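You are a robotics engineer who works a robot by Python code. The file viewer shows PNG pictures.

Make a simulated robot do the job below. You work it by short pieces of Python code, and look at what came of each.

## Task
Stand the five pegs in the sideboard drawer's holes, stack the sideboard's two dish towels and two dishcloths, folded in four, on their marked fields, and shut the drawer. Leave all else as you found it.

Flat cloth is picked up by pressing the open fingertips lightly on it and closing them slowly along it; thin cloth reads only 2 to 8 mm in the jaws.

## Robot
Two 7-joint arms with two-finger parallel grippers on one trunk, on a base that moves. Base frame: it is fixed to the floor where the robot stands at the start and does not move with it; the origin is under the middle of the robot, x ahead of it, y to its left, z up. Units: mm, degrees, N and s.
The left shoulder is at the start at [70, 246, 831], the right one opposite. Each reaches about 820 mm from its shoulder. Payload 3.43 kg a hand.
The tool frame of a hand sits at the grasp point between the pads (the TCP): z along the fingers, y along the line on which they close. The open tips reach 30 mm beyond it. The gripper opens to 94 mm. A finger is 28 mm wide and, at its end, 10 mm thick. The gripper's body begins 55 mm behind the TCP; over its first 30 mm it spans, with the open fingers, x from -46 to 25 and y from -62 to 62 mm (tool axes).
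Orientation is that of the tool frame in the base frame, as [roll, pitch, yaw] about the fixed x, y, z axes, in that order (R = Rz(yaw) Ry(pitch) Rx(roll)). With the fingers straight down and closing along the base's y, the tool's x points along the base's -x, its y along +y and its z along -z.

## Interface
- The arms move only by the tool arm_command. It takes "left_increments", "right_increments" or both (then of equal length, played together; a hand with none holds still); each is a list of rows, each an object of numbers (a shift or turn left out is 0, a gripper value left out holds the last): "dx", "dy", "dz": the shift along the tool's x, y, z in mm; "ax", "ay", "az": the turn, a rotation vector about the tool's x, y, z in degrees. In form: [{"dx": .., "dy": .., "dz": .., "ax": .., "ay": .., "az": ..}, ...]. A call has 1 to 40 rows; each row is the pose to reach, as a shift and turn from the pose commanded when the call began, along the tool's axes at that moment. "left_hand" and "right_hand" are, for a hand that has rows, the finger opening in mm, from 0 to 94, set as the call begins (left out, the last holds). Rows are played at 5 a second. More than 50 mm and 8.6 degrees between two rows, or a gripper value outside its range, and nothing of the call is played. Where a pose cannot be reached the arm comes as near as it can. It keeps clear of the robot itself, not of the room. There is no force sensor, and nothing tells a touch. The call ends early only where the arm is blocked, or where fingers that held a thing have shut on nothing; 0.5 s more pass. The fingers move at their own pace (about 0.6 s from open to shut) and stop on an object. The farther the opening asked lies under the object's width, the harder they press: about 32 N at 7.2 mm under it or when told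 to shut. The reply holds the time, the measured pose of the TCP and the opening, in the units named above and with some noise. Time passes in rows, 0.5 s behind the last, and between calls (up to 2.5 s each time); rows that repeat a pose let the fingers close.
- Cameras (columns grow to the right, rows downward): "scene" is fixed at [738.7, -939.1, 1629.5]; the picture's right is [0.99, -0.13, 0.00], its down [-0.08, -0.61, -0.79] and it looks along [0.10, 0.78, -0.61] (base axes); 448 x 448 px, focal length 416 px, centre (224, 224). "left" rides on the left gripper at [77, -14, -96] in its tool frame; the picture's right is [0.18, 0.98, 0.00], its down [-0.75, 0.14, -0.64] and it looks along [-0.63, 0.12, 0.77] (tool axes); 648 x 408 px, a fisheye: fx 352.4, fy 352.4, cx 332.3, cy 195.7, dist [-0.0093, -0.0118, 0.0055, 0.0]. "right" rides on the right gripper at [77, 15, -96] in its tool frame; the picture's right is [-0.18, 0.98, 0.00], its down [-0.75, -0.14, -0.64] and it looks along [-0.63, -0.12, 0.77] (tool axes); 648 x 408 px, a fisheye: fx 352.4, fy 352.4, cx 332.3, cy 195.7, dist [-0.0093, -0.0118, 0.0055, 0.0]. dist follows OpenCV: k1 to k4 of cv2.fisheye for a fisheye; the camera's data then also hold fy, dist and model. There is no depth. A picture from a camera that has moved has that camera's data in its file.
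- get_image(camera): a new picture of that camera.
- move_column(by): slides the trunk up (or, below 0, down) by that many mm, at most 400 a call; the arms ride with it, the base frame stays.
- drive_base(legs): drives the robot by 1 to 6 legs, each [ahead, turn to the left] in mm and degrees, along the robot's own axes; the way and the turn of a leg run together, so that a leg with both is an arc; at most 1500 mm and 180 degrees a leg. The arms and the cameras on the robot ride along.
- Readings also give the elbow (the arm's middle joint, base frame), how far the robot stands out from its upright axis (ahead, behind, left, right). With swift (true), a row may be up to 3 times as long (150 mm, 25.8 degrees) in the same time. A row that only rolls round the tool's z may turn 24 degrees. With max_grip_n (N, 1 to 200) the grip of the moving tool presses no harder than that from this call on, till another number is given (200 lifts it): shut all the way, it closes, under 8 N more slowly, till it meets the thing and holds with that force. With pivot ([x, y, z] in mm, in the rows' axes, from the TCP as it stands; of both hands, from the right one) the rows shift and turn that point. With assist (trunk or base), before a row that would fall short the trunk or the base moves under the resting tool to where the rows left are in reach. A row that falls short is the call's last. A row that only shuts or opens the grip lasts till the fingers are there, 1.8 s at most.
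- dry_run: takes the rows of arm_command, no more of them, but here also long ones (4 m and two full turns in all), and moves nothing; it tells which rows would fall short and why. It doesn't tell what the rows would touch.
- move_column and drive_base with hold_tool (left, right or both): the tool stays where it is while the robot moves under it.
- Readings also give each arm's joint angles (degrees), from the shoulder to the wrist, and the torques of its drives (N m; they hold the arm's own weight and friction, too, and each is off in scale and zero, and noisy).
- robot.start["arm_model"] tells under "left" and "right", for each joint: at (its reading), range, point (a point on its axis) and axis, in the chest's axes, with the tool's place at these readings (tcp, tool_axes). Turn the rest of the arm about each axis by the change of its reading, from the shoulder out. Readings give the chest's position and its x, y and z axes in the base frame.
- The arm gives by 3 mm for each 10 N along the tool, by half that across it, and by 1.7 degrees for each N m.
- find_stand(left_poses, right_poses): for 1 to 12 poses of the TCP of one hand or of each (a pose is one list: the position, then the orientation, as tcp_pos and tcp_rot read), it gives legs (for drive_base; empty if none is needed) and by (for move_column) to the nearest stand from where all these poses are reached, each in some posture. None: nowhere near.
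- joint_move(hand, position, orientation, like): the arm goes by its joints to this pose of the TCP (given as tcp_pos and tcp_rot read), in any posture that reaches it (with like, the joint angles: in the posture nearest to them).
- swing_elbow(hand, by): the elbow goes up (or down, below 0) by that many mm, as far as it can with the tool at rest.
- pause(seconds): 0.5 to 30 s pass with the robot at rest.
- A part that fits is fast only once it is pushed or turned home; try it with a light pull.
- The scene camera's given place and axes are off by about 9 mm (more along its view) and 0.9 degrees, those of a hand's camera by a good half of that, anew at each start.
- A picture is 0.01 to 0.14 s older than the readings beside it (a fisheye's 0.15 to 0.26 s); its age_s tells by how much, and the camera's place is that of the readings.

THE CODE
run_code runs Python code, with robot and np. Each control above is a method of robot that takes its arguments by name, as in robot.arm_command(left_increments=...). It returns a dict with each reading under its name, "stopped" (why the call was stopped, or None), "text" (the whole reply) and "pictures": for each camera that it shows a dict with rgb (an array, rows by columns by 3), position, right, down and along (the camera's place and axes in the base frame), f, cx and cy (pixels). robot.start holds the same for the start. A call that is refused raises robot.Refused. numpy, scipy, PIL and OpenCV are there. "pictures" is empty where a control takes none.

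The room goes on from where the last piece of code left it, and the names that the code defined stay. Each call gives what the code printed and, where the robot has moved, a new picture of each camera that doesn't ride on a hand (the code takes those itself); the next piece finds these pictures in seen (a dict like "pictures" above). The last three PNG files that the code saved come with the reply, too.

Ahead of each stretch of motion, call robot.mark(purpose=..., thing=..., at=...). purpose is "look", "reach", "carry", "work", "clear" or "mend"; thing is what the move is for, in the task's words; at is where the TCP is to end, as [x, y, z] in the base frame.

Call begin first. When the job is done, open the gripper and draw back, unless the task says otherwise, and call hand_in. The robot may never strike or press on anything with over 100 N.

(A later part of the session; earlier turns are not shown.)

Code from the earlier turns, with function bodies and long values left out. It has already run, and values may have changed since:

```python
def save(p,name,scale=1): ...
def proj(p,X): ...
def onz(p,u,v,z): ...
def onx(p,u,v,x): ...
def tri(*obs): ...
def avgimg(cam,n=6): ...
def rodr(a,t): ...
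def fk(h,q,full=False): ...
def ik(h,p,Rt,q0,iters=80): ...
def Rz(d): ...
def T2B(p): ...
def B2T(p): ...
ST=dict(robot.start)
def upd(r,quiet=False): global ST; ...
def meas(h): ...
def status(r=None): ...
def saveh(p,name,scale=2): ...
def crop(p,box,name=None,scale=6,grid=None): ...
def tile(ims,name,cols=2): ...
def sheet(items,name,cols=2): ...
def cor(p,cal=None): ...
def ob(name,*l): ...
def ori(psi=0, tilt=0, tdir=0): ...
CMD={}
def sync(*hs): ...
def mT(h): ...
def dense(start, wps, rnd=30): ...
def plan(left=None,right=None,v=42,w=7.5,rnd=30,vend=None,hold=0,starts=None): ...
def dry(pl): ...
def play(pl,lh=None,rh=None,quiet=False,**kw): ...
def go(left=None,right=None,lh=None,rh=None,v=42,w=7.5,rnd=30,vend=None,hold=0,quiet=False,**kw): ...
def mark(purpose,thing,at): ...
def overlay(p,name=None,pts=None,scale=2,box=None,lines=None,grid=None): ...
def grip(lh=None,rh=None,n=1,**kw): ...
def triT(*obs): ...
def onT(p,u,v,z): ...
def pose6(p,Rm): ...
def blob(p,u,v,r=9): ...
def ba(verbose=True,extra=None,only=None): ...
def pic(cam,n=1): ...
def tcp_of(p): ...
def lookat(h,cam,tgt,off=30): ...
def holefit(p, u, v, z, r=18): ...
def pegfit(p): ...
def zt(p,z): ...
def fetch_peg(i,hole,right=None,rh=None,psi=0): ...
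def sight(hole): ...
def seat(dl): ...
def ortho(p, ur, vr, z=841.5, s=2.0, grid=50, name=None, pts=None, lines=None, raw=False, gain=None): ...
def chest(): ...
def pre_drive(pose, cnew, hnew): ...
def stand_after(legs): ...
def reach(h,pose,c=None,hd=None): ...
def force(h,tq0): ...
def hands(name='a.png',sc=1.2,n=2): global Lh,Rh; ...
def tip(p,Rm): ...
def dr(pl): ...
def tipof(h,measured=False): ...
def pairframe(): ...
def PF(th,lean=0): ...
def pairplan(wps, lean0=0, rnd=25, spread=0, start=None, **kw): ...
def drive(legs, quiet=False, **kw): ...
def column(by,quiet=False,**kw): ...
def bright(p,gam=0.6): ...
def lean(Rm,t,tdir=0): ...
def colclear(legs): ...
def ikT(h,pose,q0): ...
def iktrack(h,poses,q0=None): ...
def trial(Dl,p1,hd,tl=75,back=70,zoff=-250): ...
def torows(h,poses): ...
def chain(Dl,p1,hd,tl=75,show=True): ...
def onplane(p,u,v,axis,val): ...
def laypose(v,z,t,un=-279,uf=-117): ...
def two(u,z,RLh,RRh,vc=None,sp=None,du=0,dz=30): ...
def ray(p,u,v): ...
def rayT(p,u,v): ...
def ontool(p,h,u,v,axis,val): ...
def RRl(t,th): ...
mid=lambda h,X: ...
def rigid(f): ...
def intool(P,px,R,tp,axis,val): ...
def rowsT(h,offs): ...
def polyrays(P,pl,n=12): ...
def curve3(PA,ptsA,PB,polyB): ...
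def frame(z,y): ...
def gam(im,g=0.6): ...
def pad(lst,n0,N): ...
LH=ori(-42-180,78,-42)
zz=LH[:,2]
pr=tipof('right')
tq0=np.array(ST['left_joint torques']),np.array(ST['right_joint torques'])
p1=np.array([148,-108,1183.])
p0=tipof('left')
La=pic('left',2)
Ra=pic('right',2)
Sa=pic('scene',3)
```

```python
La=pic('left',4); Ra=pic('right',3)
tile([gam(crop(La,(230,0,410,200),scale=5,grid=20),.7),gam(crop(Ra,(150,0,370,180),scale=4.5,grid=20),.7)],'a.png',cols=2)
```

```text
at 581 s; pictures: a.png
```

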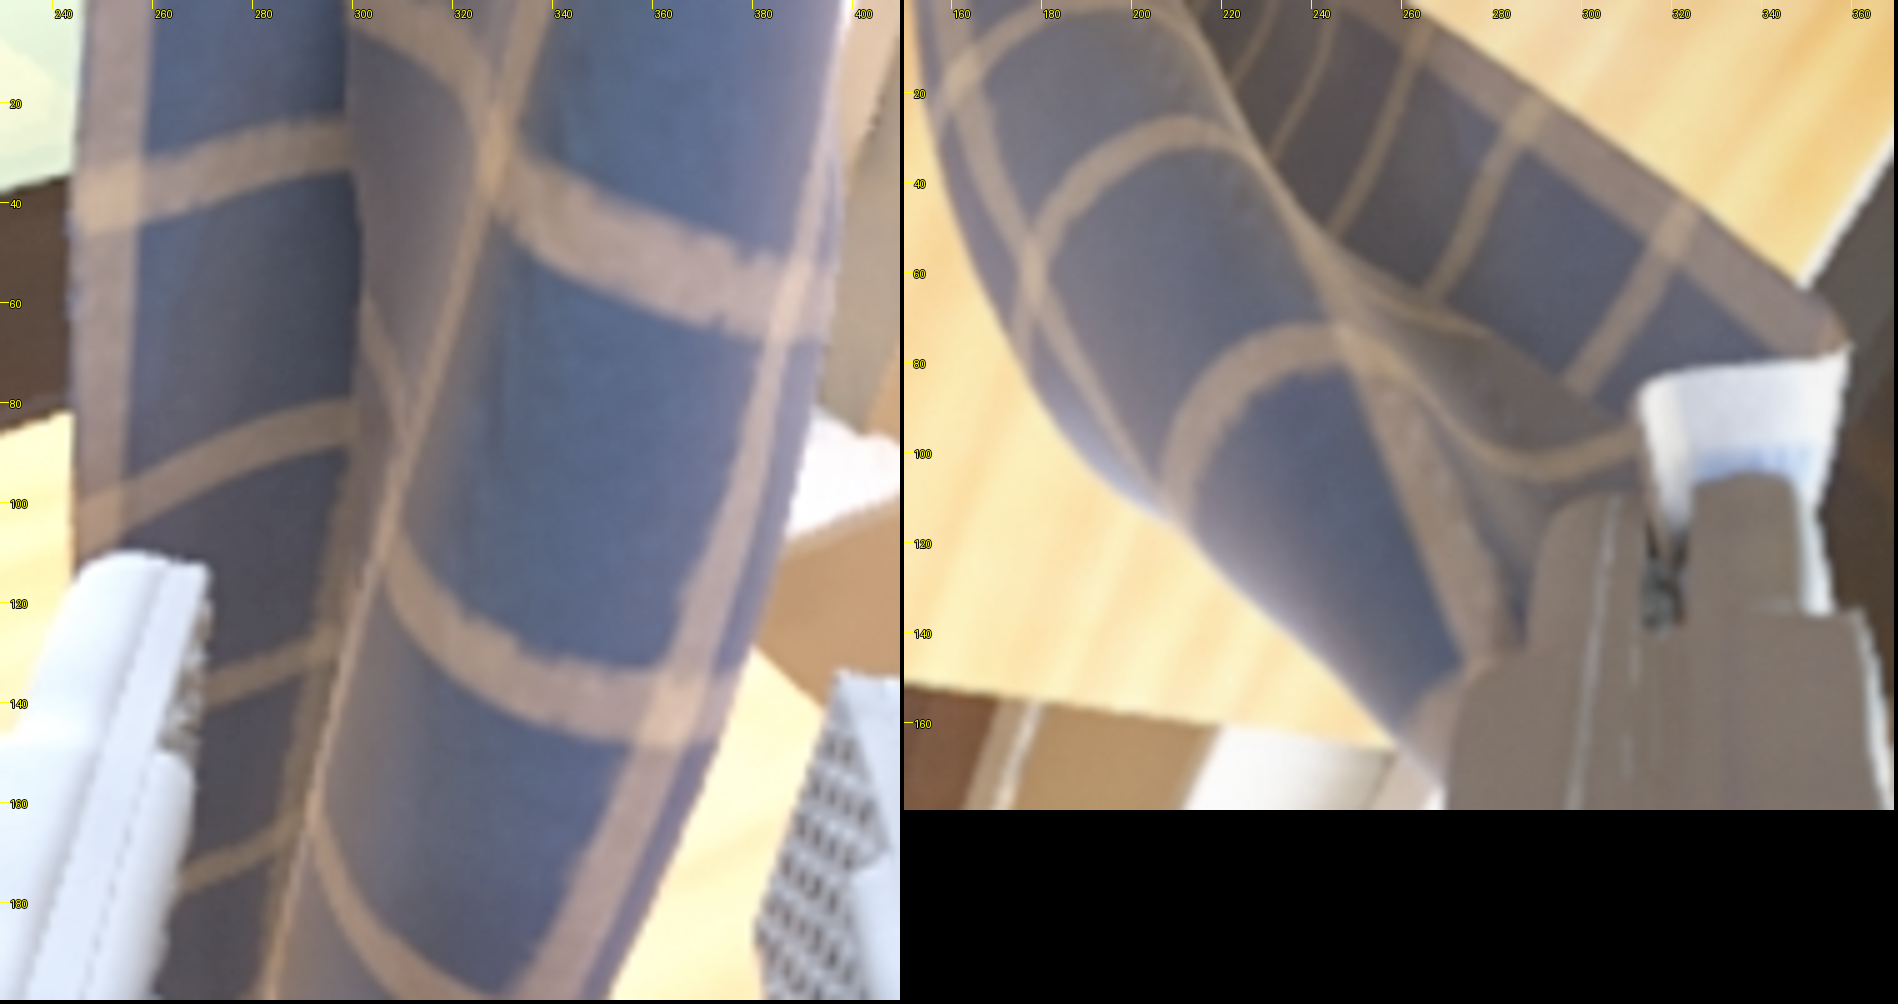

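```python
print('border a',triT((La,250,41),(Ra,320,51)),triT((La,250,41),(Ra,288,27)))
print('border b',triT((La,249,103),(Ra,288,27)),triT((La,249,103),(Ra,264,11)))
print('inner a');curve3(La,[(265,35),(285,29),(299,28)],Ra,[(322,46),(310,68),(298,85),(285,100)])
print('inner a2');curve3(La,[(265,35),(285,29),(299,28)],Ra,[(290,22),(278,45),(266,65),(255,80)])
print('inner b');curve3(La,[(265,93),(285,86),(299,83)],Ra,[(266,7),(256,32),(244,50),(232,65)])
print('outer t80');curve3(La,[(301,2),(315,8),(325,20),(329,33),(345,47),(365,56),(388,60)],Ra,[(311,96),(290,103),(275,97),(262,83),(248,76),(228,80),(213,92),(207,112)])
print('outer t140');curve3(La,[(303,66),(310,85),(308,110),(320,128),(340,138),(363,141)],Ra,[(278,73),(255,65),(240,52),(226,33),(212,29),(192,38),(178,58)])
print('outer t140b');curve3(La,[(301,2),(315,8),(325,20),(329,33),(345,47),(365,56),(388,60)],Ra,[(278,73),(255,65),(240,52),(226,33),(212,29),(192,38),(178,58)])
```

```text
border a (array([ 276.5, -118.7, 1154.1]), [10.0, 10.0]) (array([ 226.4,  -99.7, 1177.9]), [0.4, 0.4])
border b (array([ 269.5, -117.6, 1088.2]), [8.9, 8.9]) (array([ 226.9, -101.9, 1118.9]), [0.6, 0.6])
inner a
(265, 35) [ 295.  -157.3 1137.8] [0.0, 0.0] [299.   83.6]
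(285, 29) [ 285.3 -173.8 1145.4] [0.3, 0.3] [287.2  97.5]
(299, 28) [ 275.7 -177.4 1152.1] [4.4, 4.4] [285. 100.]
inner a2
(265, 35) [ 223.6 -109.7 1181.9] [0.1, 0.1] [282.   37.3]
(285, 29) [ 222.7 -126.6 1183.6] [0.2, 0.2] [272.  55.]
(299, 28) [ 222.1 -138.6 1182.5] [0.3, 0.3] [265.1  66.2]
inner b
(265, 93) [ 225.3 -115.  1125.7] [0.3, 0.3] [259.3  23.7]
(285, 86) [ 224.6 -134.5 1126.6] [0.3, 0.3] [250.  41.]
(299, 83) [ 222.7 -148.2 1126.4] [0.1, 0.1] [242.   52.5]
outer t80
(301, 2) [ 252.2 -161.4 1189.7] [0.0, 0.0] [283.8 100.5]
(315, 8) [ 219.1 -148.8 1199.3] [0.1, 0.1] [263.1  84.2]
(325, 20) [ 204.6 -147.  1195.9] [0.2, 0.2] [248.  76.]
(329, 33) [ 205.  -154.6 1183.2] [0.1, 0.1] [239.7  77.7]
(345, 47) [ 198.8 -168.7 1171.1] [0.1, 0.1] [223.  84.]
(365, 56) [ 202.  -199.9 1153.9] [0.2, 0.2] [209.  105.3]
(388, 60) [ 193.9 -209.2 1157. ] [8.4, 8.4] [207. 112.]
outer t140
(303, 66) [ 217.3 -145.1 1148.1] [0.0, 0.0] [245.   56.3]
(310, 85) [ 187.7 -128.7 1152.9] [0.1, 0.1] [226.  33.]
(308, 110) [ 191.8 -135.5 1123.1] [0.1, 0.1] [219.  31.]
(320, 128) [ 184.3 -146.  1104.6] [0.3, 0.3] [203.7  32.8]
(340, 138) [ 177.9 -167.3 1088.2] [0.1, 0.1] [187.3  44.7]
(363, 141) [ 172.1 -188.2 1081.8] [3.9, 3.9] [178.  58.]
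outer t140b
(301, 2) [ 218.2 -133.5 1206.9] [0.2, 0.2] [274.2  71.7]
(315, 8) [ 200.7 -132.4 1209.3] [0.0, 0.0] [256.9  65.7]
(325, 20) [ 182.7 -126.5 1209.1] [0.1, 0.1] [240.  52.]
(329, 33) [ 167.6 -117.3 1208.6] [0.1, 0.1] [227.2  34.6]
(345, 47) [ 154.5 -119.3 1205.3] [0.1, 0.1] [208.7  30.5]
(365, 56) [ 146.3 -129.  1201.7] [0.2, 0.2] [192.  38.]
(388, 60) [ 143.3 -147.9 1196.8] [0.7, 0.7] [178.  58.]
at 581 s; pictures: none, as the robot has not moved
```

```python
LH2=ori(-62-180,78,-62); zz=LH2[:,2]
Pc=np.array([160,-117.5,1210.])
gp=Pc+12*zz
print(iktrack('left',[tip(gp-50*zz,LH2),tip(gp,LH2)]))
pl=plan(left=[tip(gp-50*zz,LH2),tip(gp,LH2)],v=32,vend=12)
if dr(pl):
    mark('mend','blue towel',list(gp))
    r=play(pl,lh=33)
    La=pic('left',3); Ra=pic('right',2)
    tile([gam(crop(La,(220,0,460,260),scale=3.5,grid=20)),gam(crop(Ra,(130,0,370,200),scale=4,grid=20))],'a.png',cols=2)
```

```text
[([129, 57, 50, 123, -132, 8, -130], 0), ([113, 50, 65, 117, -127, 1, -133], 0)]
7 rows: every row is in reach
left T [ 152.3 -102.8 1212.7] z [0.46, -0.86, -0.21] y [-0.88, -0.47, -0.0] gap 33.0 q [112, 50, 66, 117, -130, 0, -132]
right T [ 166.2 -119.7 1360.7] z [0.49, 0.13, -0.86] y [0.61, 0.66, 0.44] gap 2.2 q [167, -7, 29, 80, 8, -66, 99]
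t 582.6 chest T [-376.6 -119.9 1252.6] hd 0.67
rows 7 err {'left': array([ 0.5, -0.8, -1. ])} {'left': np.float64(0.17)}
at 583 s; pictures: scene, a.png
```

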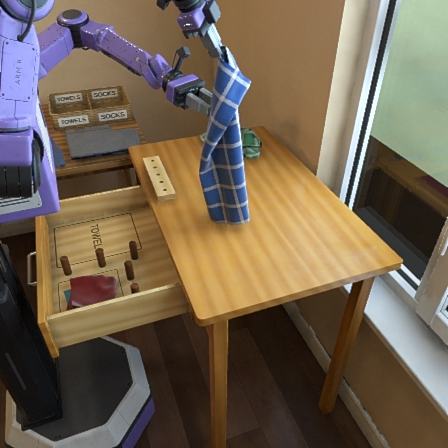

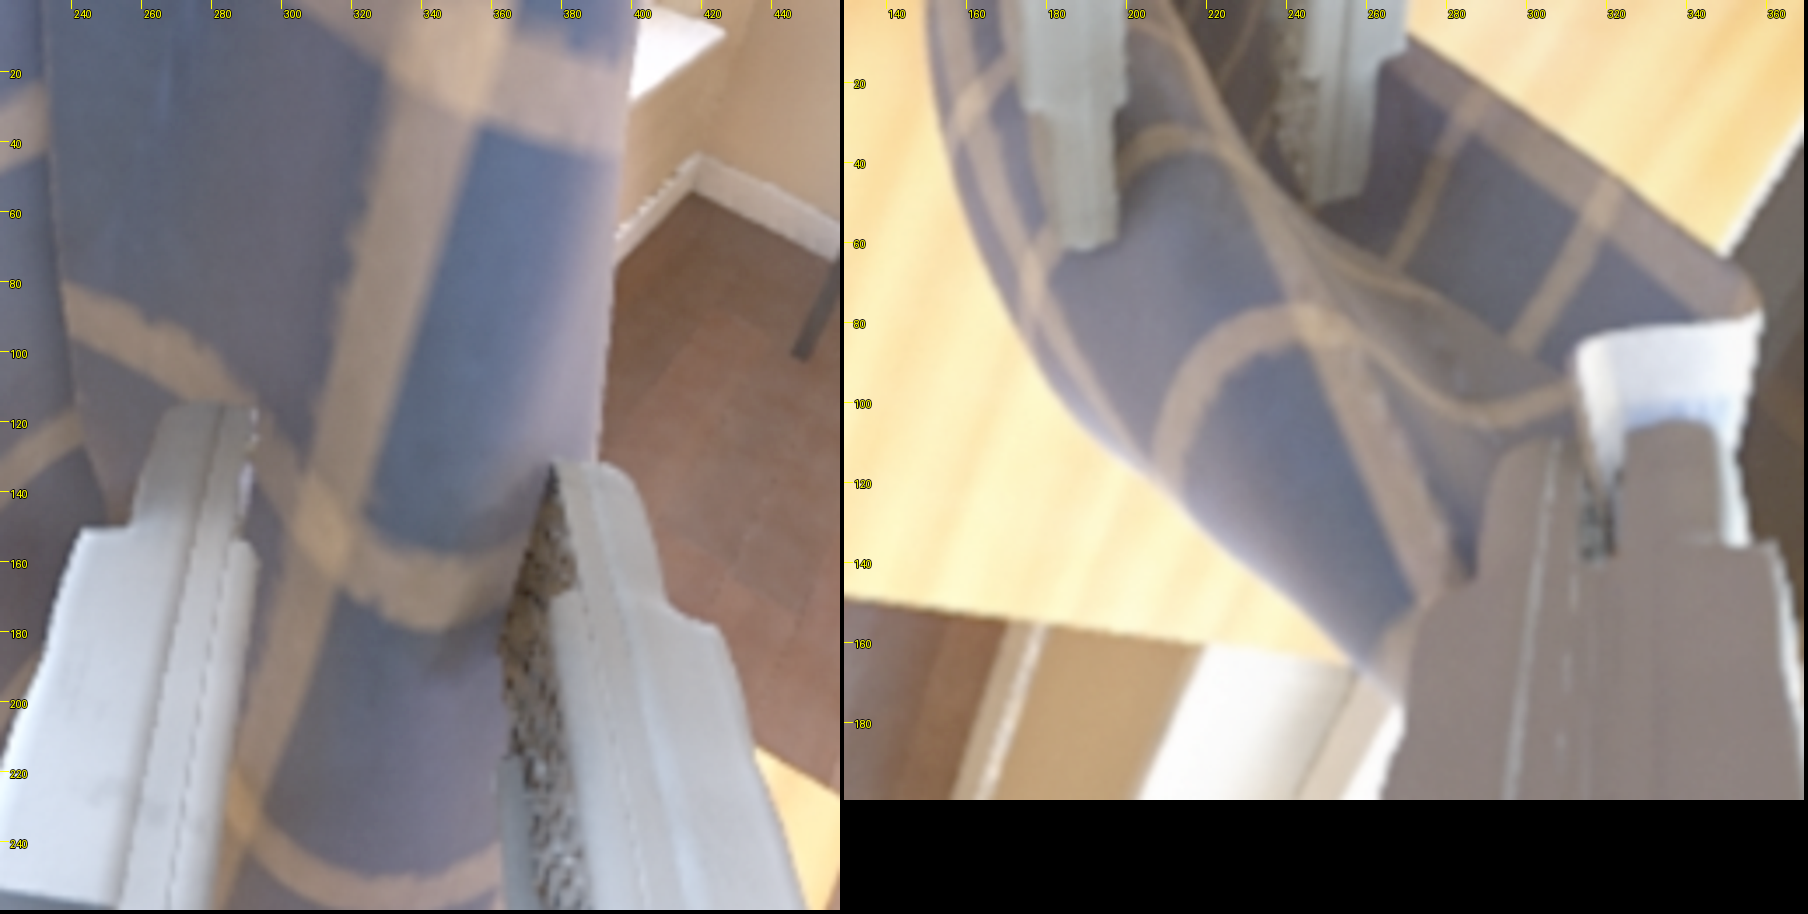

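```python
p0=tipof('left')
r=go(left=[tip(p0+LH2@np.array([0,0,5]),LH2)],lh=0,v=10,hold=4,max_grip_n=12)
if ST['left_finger_gap']>1.2:
    p0=tipof('left'); pr=tipof('right')
    p1=p0+np.array([-38,62,5]); print(np.linalg.norm(p0-pr),np.linalg.norm(p1-pr))
    r=go(left=[tip(p1,LH2)],v=16,hold=1)
La=pic('left',2); Ra=pic('right',2); Sa=pic('scene',3)
tile([gam(overlay(La,scale=1.4),.7),gam(overlay(Ra,scale=1.4),.7),crop(Sa,(150,20,280,240),scale=4,grid=20)],'a.png',cols=2)
```

```text
left T [ 155.1 -106.7 1211.8] z [0.46, -0.86, -0.21] y [-0.88, -0.47, -0.0] gap 8.8 q [111, 50, 67, 116, -130, 0, -131]
right T [ 166.2 -119.3 1360.6] z [0.49, 0.13, -0.86] y [0.61, 0.66, 0.44] gap 2.2 q [167, -7, 29, 80, 8, -66, 99]
t 585.0 chest T [-376.7 -119.6 1252.6] hd 0.66
rows 6 err {'left': array([ 1. , -0.4, -0.9])} {'left': np.float64(0.14)}
130.24983957231652 140.6726431218718
left T [ 117.7  -45.9 1220.5] z [0.46, -0.86, -0.2] y [-0.88, -0.47, -0.0] gap 3.1 q [130, 60, 47, 126, -134, 8, -130]
right T [ 164.9 -117.2 1356.8] z [0.47, 0.14, -0.87] y [0.62, 0.65, 0.44] gap 2.2 q [167, -7, 29, 80, 9, -66, 99]
t 586.8 chest T [-376.9 -119.5 1252.6] hd 0.66
rows 8 err {'left': array([ 1.6, -1.7,  2.8])} {'left': np.float64(0.71)}
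at 587 s; pictures: scene, a.png
```

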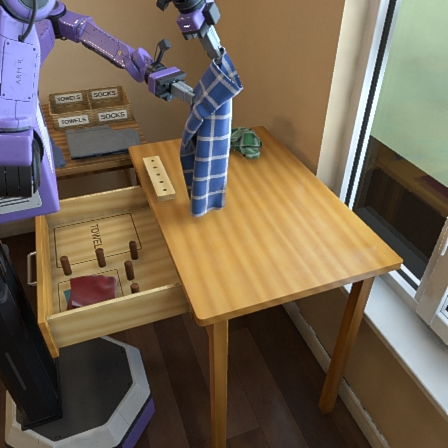

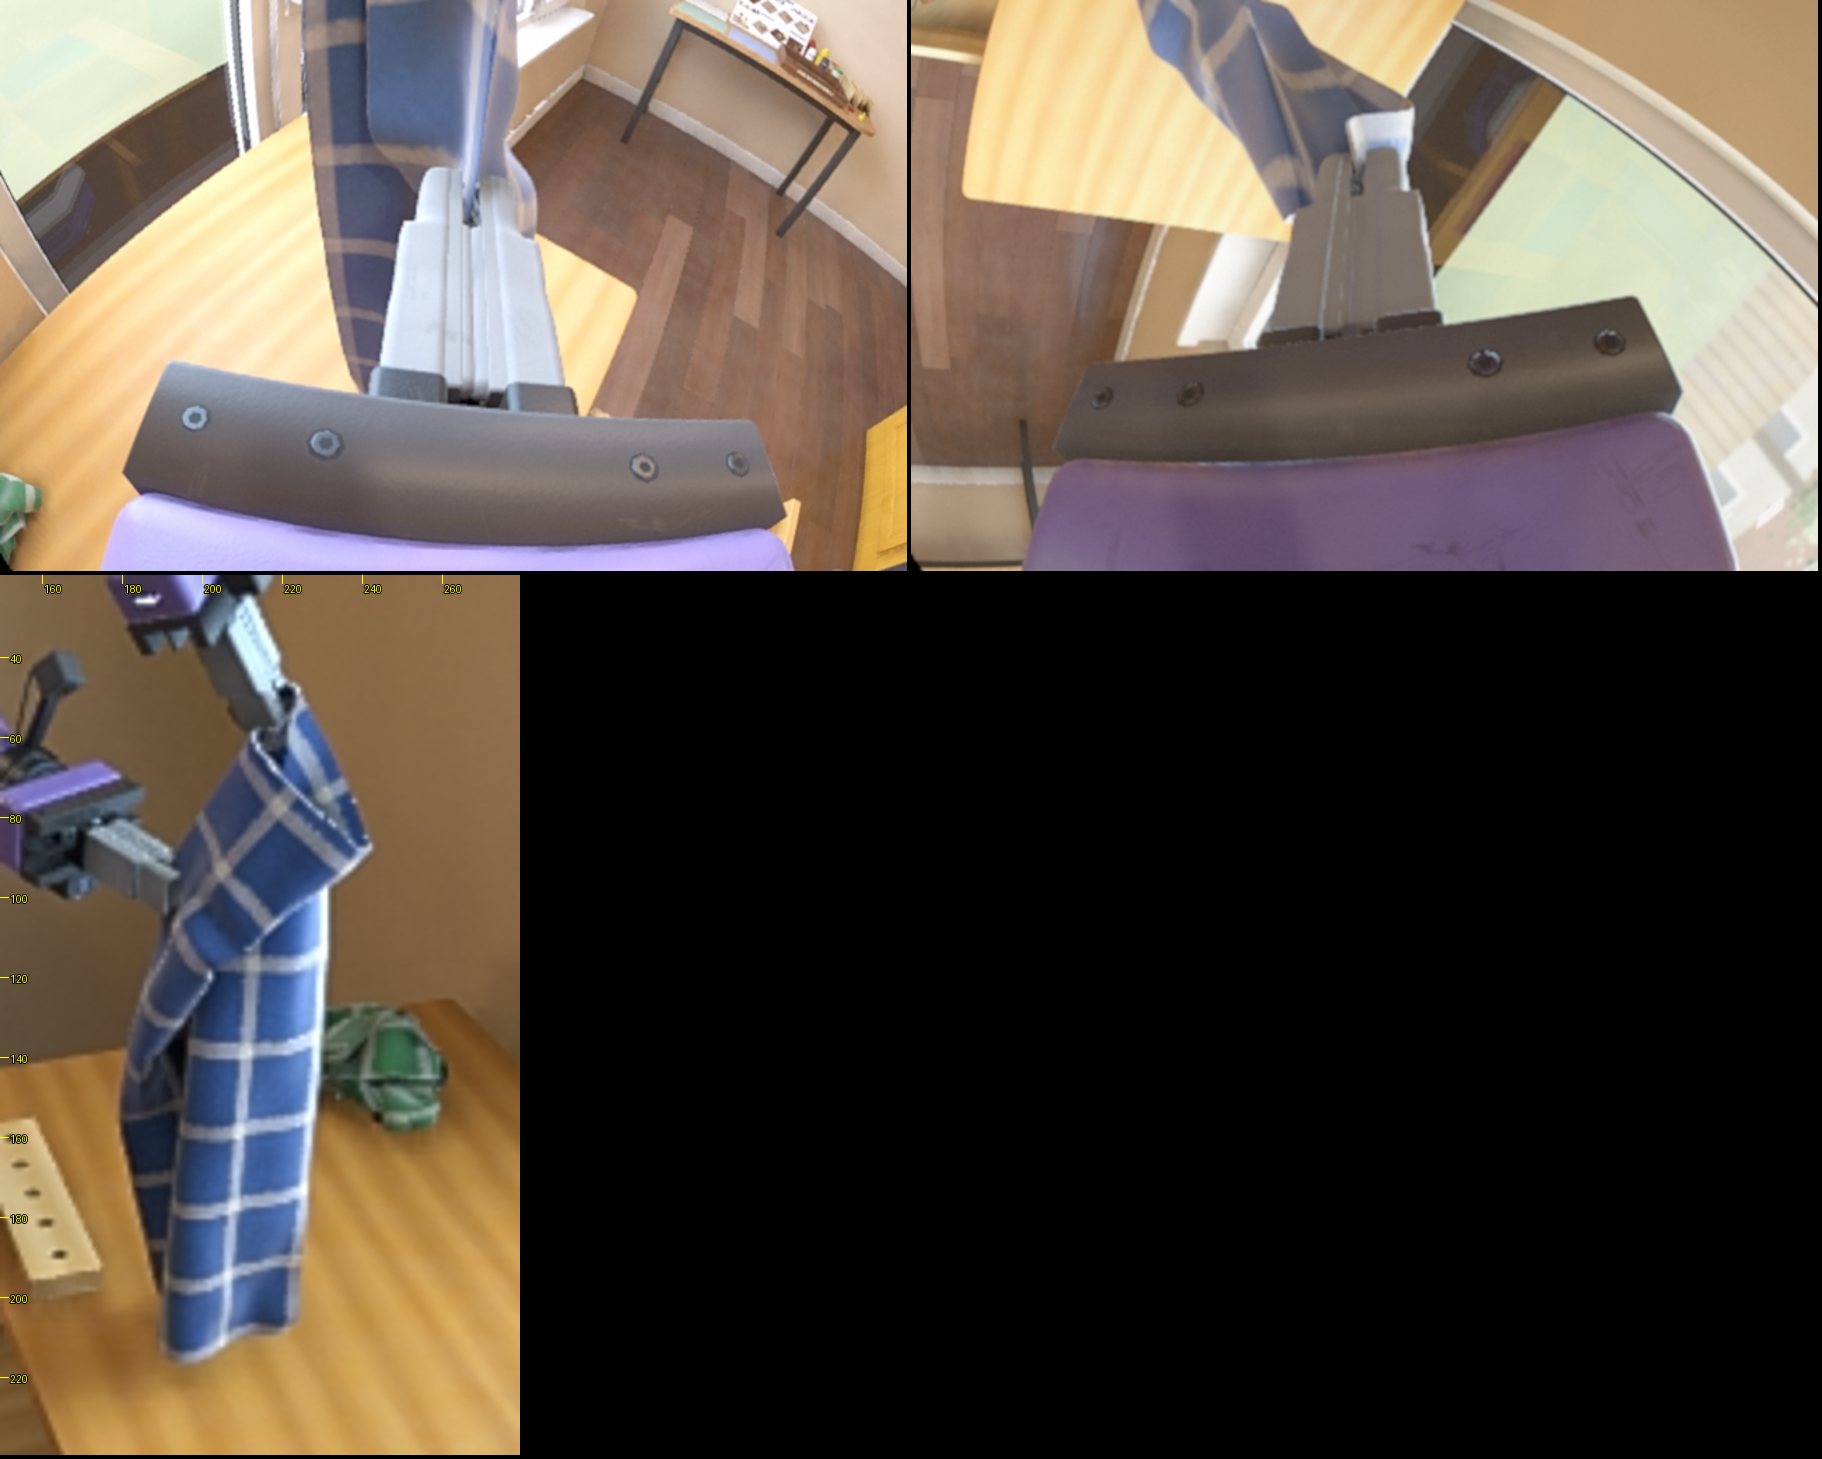

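```python
mark('mend','blue towel',list(tipof('left')+[-10,15,-12]))
r=play({'right':[CMD['right']]*3},max_grip_n=2)
print('L err',np.round(tipof('left',True)-tipof('left'),1),'R err',np.round(tipof('right',True)-tipof('right'),1))
La=pic('left',2); Ra=pic('right',2); Sa=pic('scene',3)
tile([gam(crop(Ra,(150,0,370,180),scale=4.5,grid=20),.7),gam(crop(Sa,(185,35,255,125),scale=9,grid=10),.75)],'a.png',cols=2)
```

```text
left T [ 117.2  -45.2 1218.7] z [0.46, -0.86, -0.2] y [-0.88, -0.47, 0.0] gap 3.1 q [131, 60, 47, 126, -134, 8, -130]
right T [ 165.8 -118.1 1358.4] z [0.48, 0.13, -0.87] y [0.62, 0.65, 0.44] gap 3.3 q [167, -7, 29, 81, 8, -66, 98]
t 587.7 chest T [-376.4 -119.6 1252.6] hd 0.66
rows 3 err {'right': array([ 0.3,  0.8, -2.6])} {'right': np.float64(0.25)}
L err [ 1.3 -1.   1.3] R err [ 0.2  0.9 -2.6]
at 588 s; pictures: scene, a.png
```

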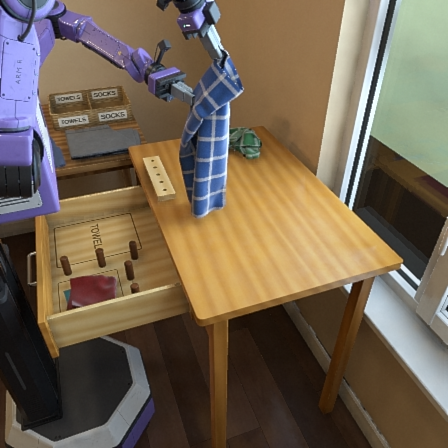

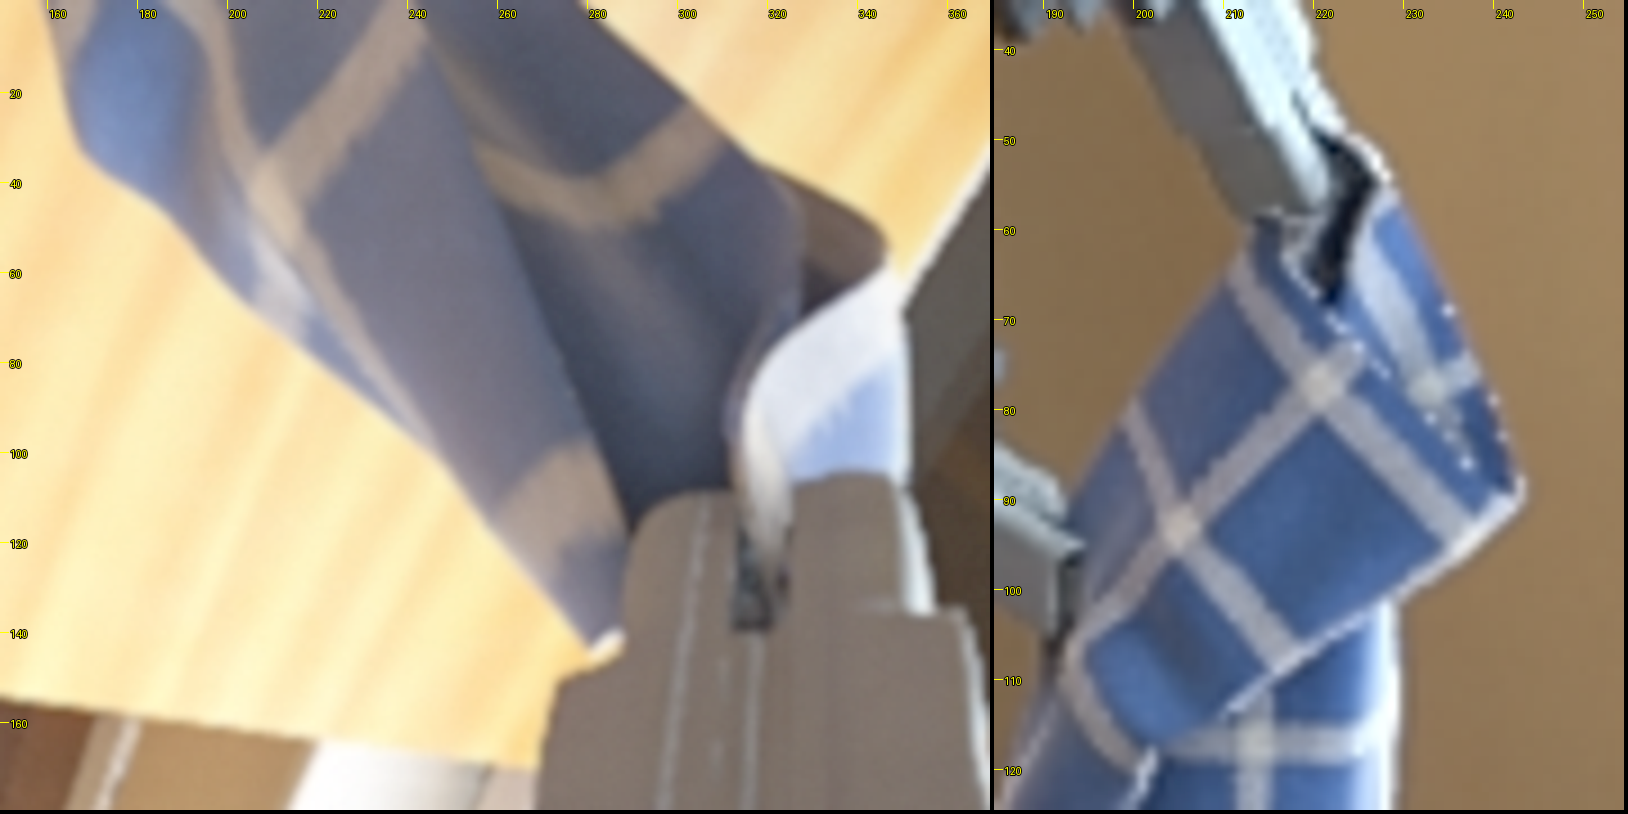

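```python
La=pic('left',4); Ra=pic('right',4); Sa=pic('scene',6)
tile([gam(crop(La,(200,0,420,240),scale=4,grid=20),.7),gam(crop(Ra,(240,20,370,160),scale=7,grid=10),.55)],'a.png',cols=2)
gam(crop(Sa,(205,40,240,80),scale=22,grid=5),.6).save('b.png')
```

```text
at 589 s; pictures: a.png, b.png
```

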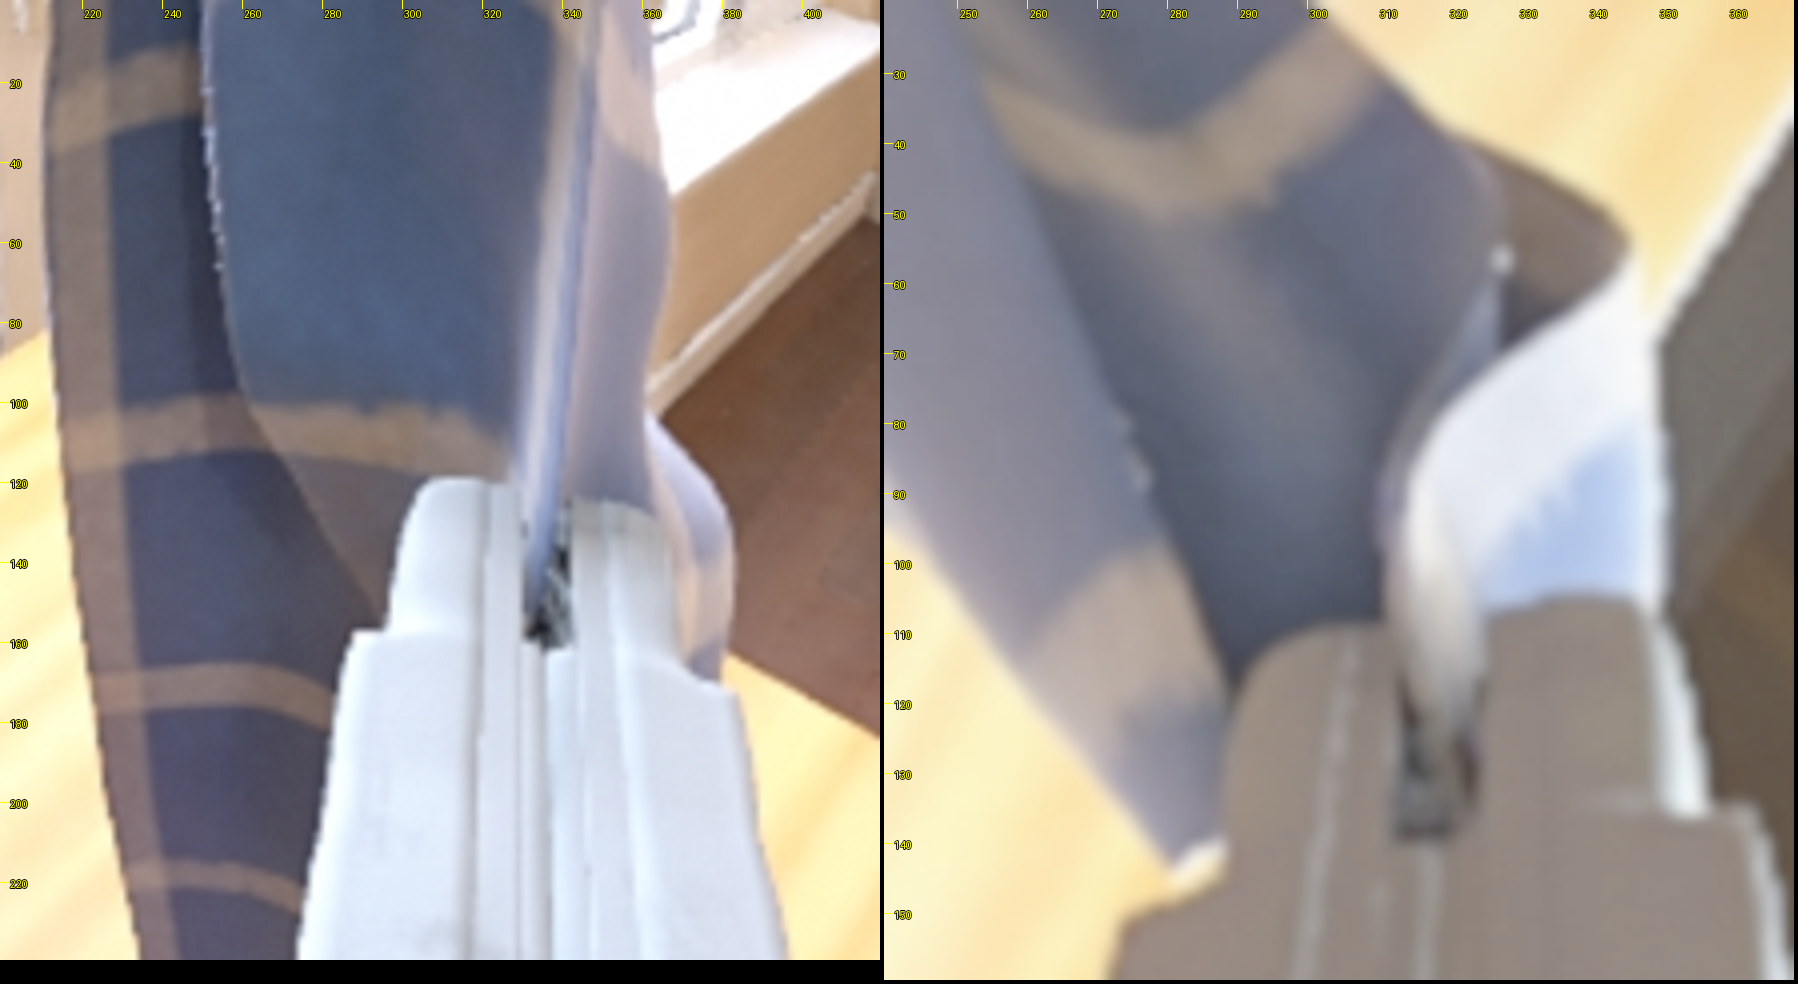

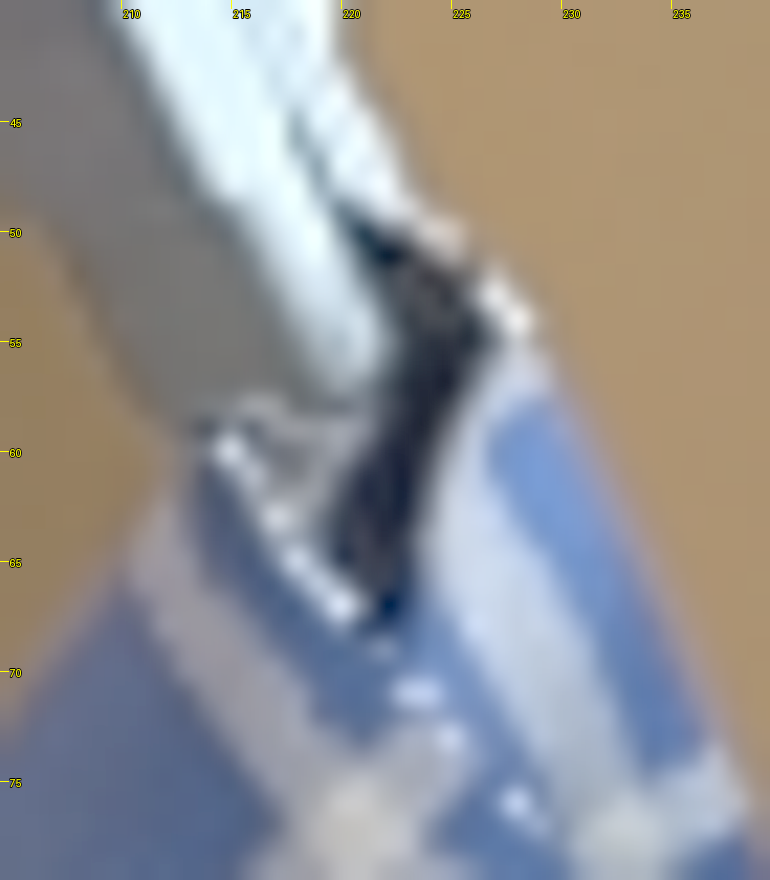

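```python
p0=tipof('left'); pr=tipof('right'); d=(p0-pr)/np.linalg.norm(p0-pr)
r=go(left=[tip(p0+8*d,LH2)],v=8,hold=0)
print('L err',np.round(tipof('left',True)-tipof('left'),1),'R err',np.round(tipof('right',True)-tipof('right'),1))
Ra=pic('right',3); Sa=pic('scene',4)
tile([gam(crop(Ra,(150,0,370,180),scale=4.5,grid=20),.7),gam(crop(Sa,(185,35,255,125),scale=9,grid=10),.75)],'a.png',cols=2)
```

```text
left T [ 113.7  -42.  1210.2] z [0.46, -0.86, -0.2] y [-0.88, -0.47, 0.0] gap 3.1 q [130, 62, 46, 127, -134, 8, -131]
right T [ 166.2 -119.  1360.8] z [0.49, 0.13, -0.86] y [0.61, 0.65, 0.45] gap 2.6 q [167, -7, 29, 81, 8, -65, 98]
t 590.1 chest T [-376.6 -119.5 1252.6] hd 0.66
rows 3 err {'left': array([ 0.5, -0.3, -0.5])} {'left': np.float64(0.23)}
L err [ 0.5 -0.3 -0.4] R err [ 0.9 -0.1 -0.1]
at 590 s; pictures: scene, a.png
```

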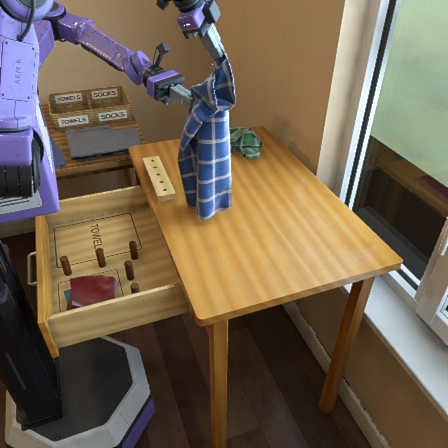

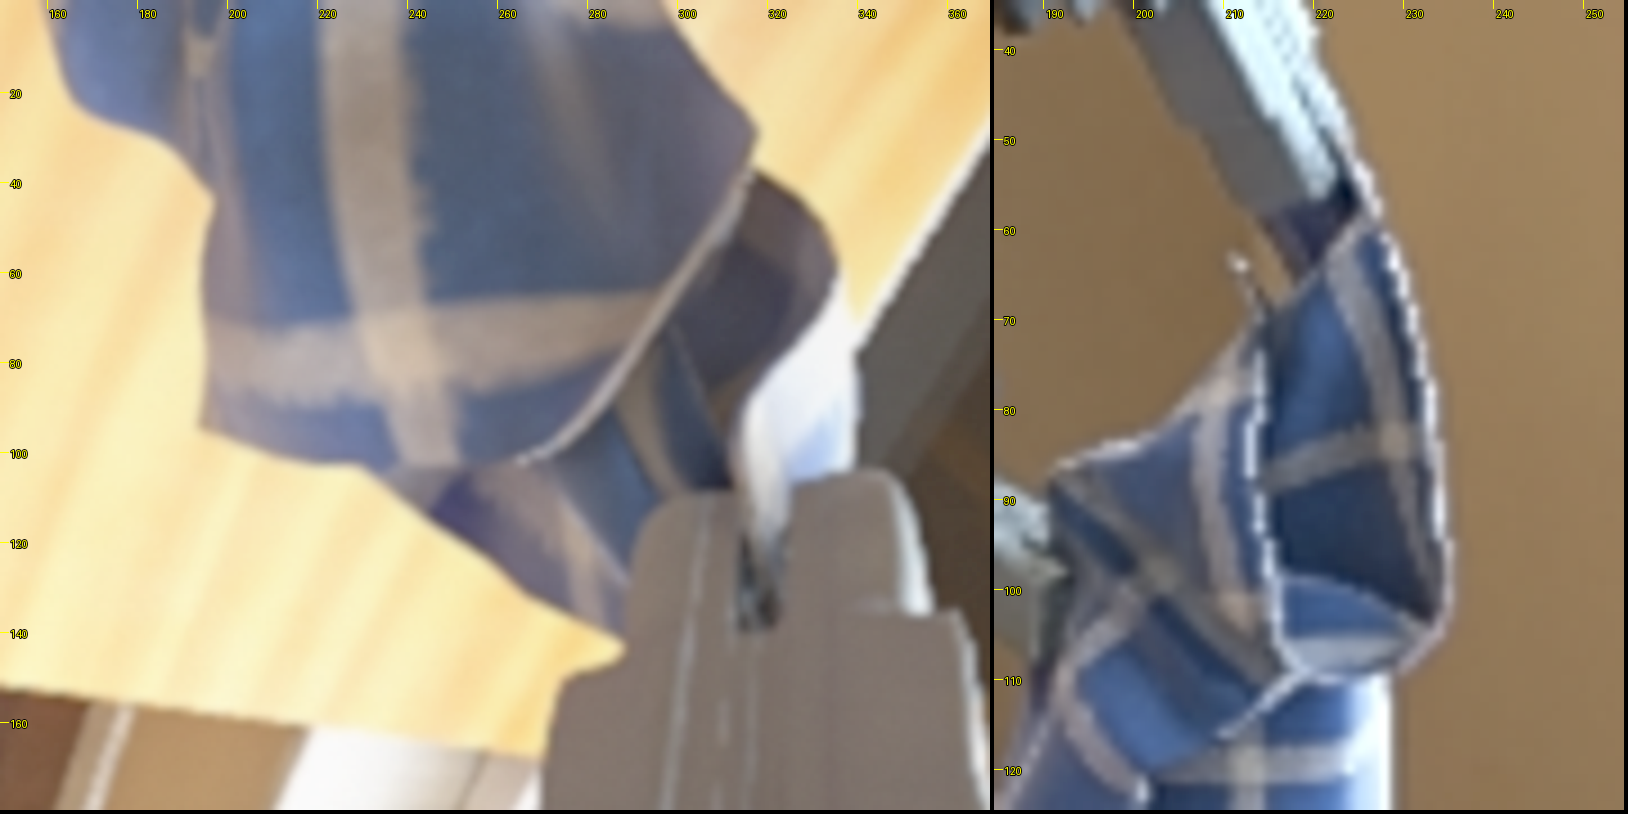

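```python
r=play({'right':[CMD['right']]},max_grip_n=200,quiet=True); print(ST['right_finger_gap'])
p0=tipof('left')
def rollz(Rm,a): 
    from scipy.spatial.transform import Rotation as Ro
    return Rm@Ro.from_rotvec([0,0,np.radians(a)]).as_matrix()
RLg=ori(-55,75,-55)
Lp=[tip(p0-45*zz+[0,0,-5],LH2),tip([85,10,1150],ori(-180,76,-60)),tip([70,25,1095],ori(-118,75,-57)),tip([62,30,1045],RLg)]
print(iktrack('left',Lp))
pl=plan(left=Lp,w=8.4)
if dr(pl):
    mark('reach','blue towel second corner',[62,30,1045])
    r=play(pl,lh=40,max_grip_n=200)
    La=pic('left',3); Ra=pic('right',2); Sa=pic('scene',3)
    tile([gam(overlay(La,scale=1.5),.7),crop(Sa,(170,20,280,250),scale=4,grid=20),gam(overlay(Ra,scale=1.4),.7)],'a.png',cols=2)
```

```text
2.0
[([150, 65, 26, 131, -144, 16, -125], 0), ([162, 63, 2, 134, -128, 24, -92], 0), ([156, 58, -5, 136, -111, 33, -60], 0), ([142, 53, -3, 134, -103, 44, -17], 0)]
25 rows: every row is in reach
left T [  45.1   53.2 1052.1] z [0.56, -0.79, -0.26] y [0.82, 0.58, 0.0] gap 40.0 q [142, 52, -3, 134, -102, 45, -18]
right T [ 166.2 -119.  1360.6] z [0.49, 0.13, -0.86] y [0.61, 0.65, 0.44] gap 2.0 q [167, -7, 29, 81, 8, -65, 98]
t 597.7 chest T [-376.6 -119.4 1253.2] hd 0.66
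rows 25 err {'left': array([-0.3, -0.5, -0.7])} {'left': np.float64(0.4)}
at 598 s; pictures: scene, a.png
```

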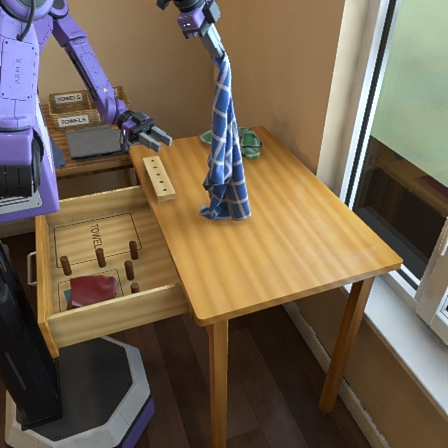

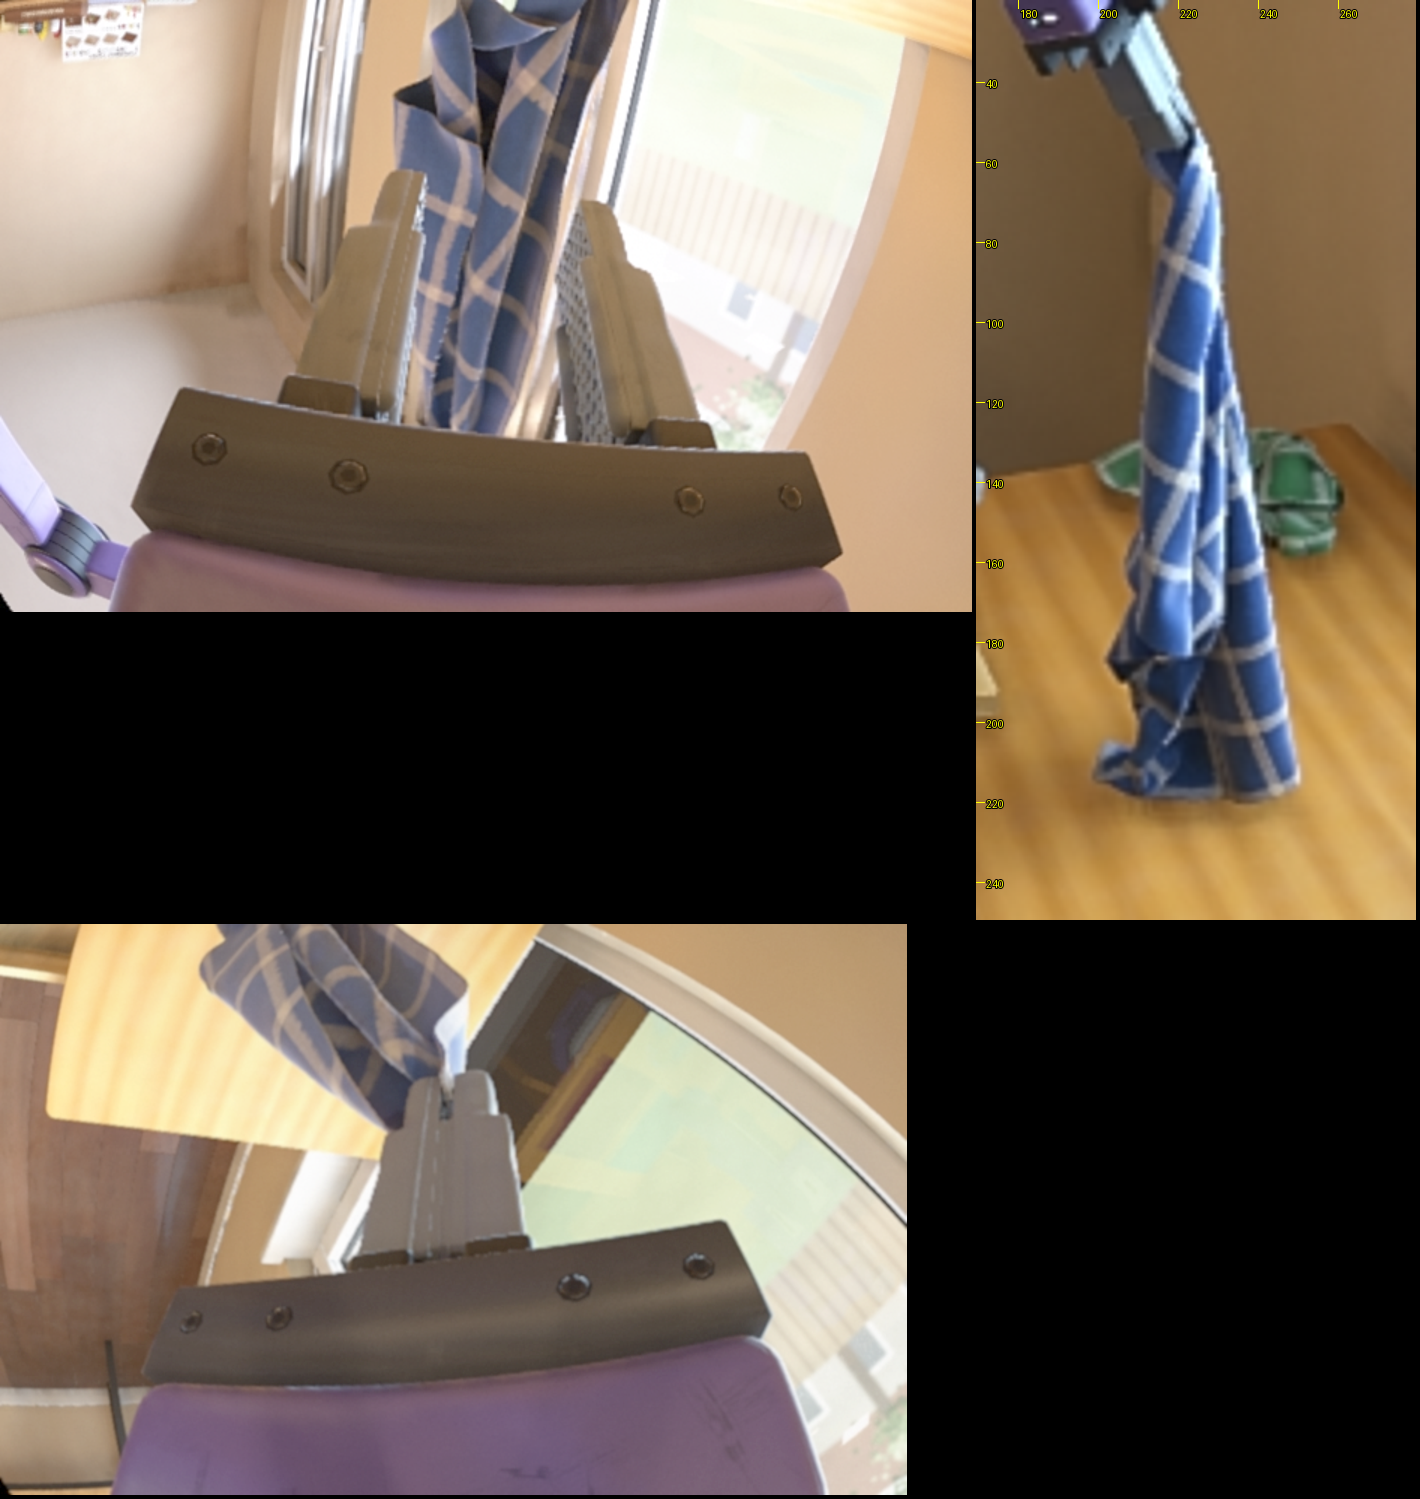

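```python
La=pic('left',4); Ra=pic('right',3); Sa=pic('scene',4)
tile([gam(crop(La,(245,0,405,230),scale=5,grid=10),.7),gam(crop(Sa,(192,130,242,225),scale=12,grid=5),.75)],'a.png',cols=2)
gam(crop(Ra,(130,0,350,160),scale=5,grid=20),.7).save('b.png')
```

```text
at 598 s; pictures: a.png, b.png
```

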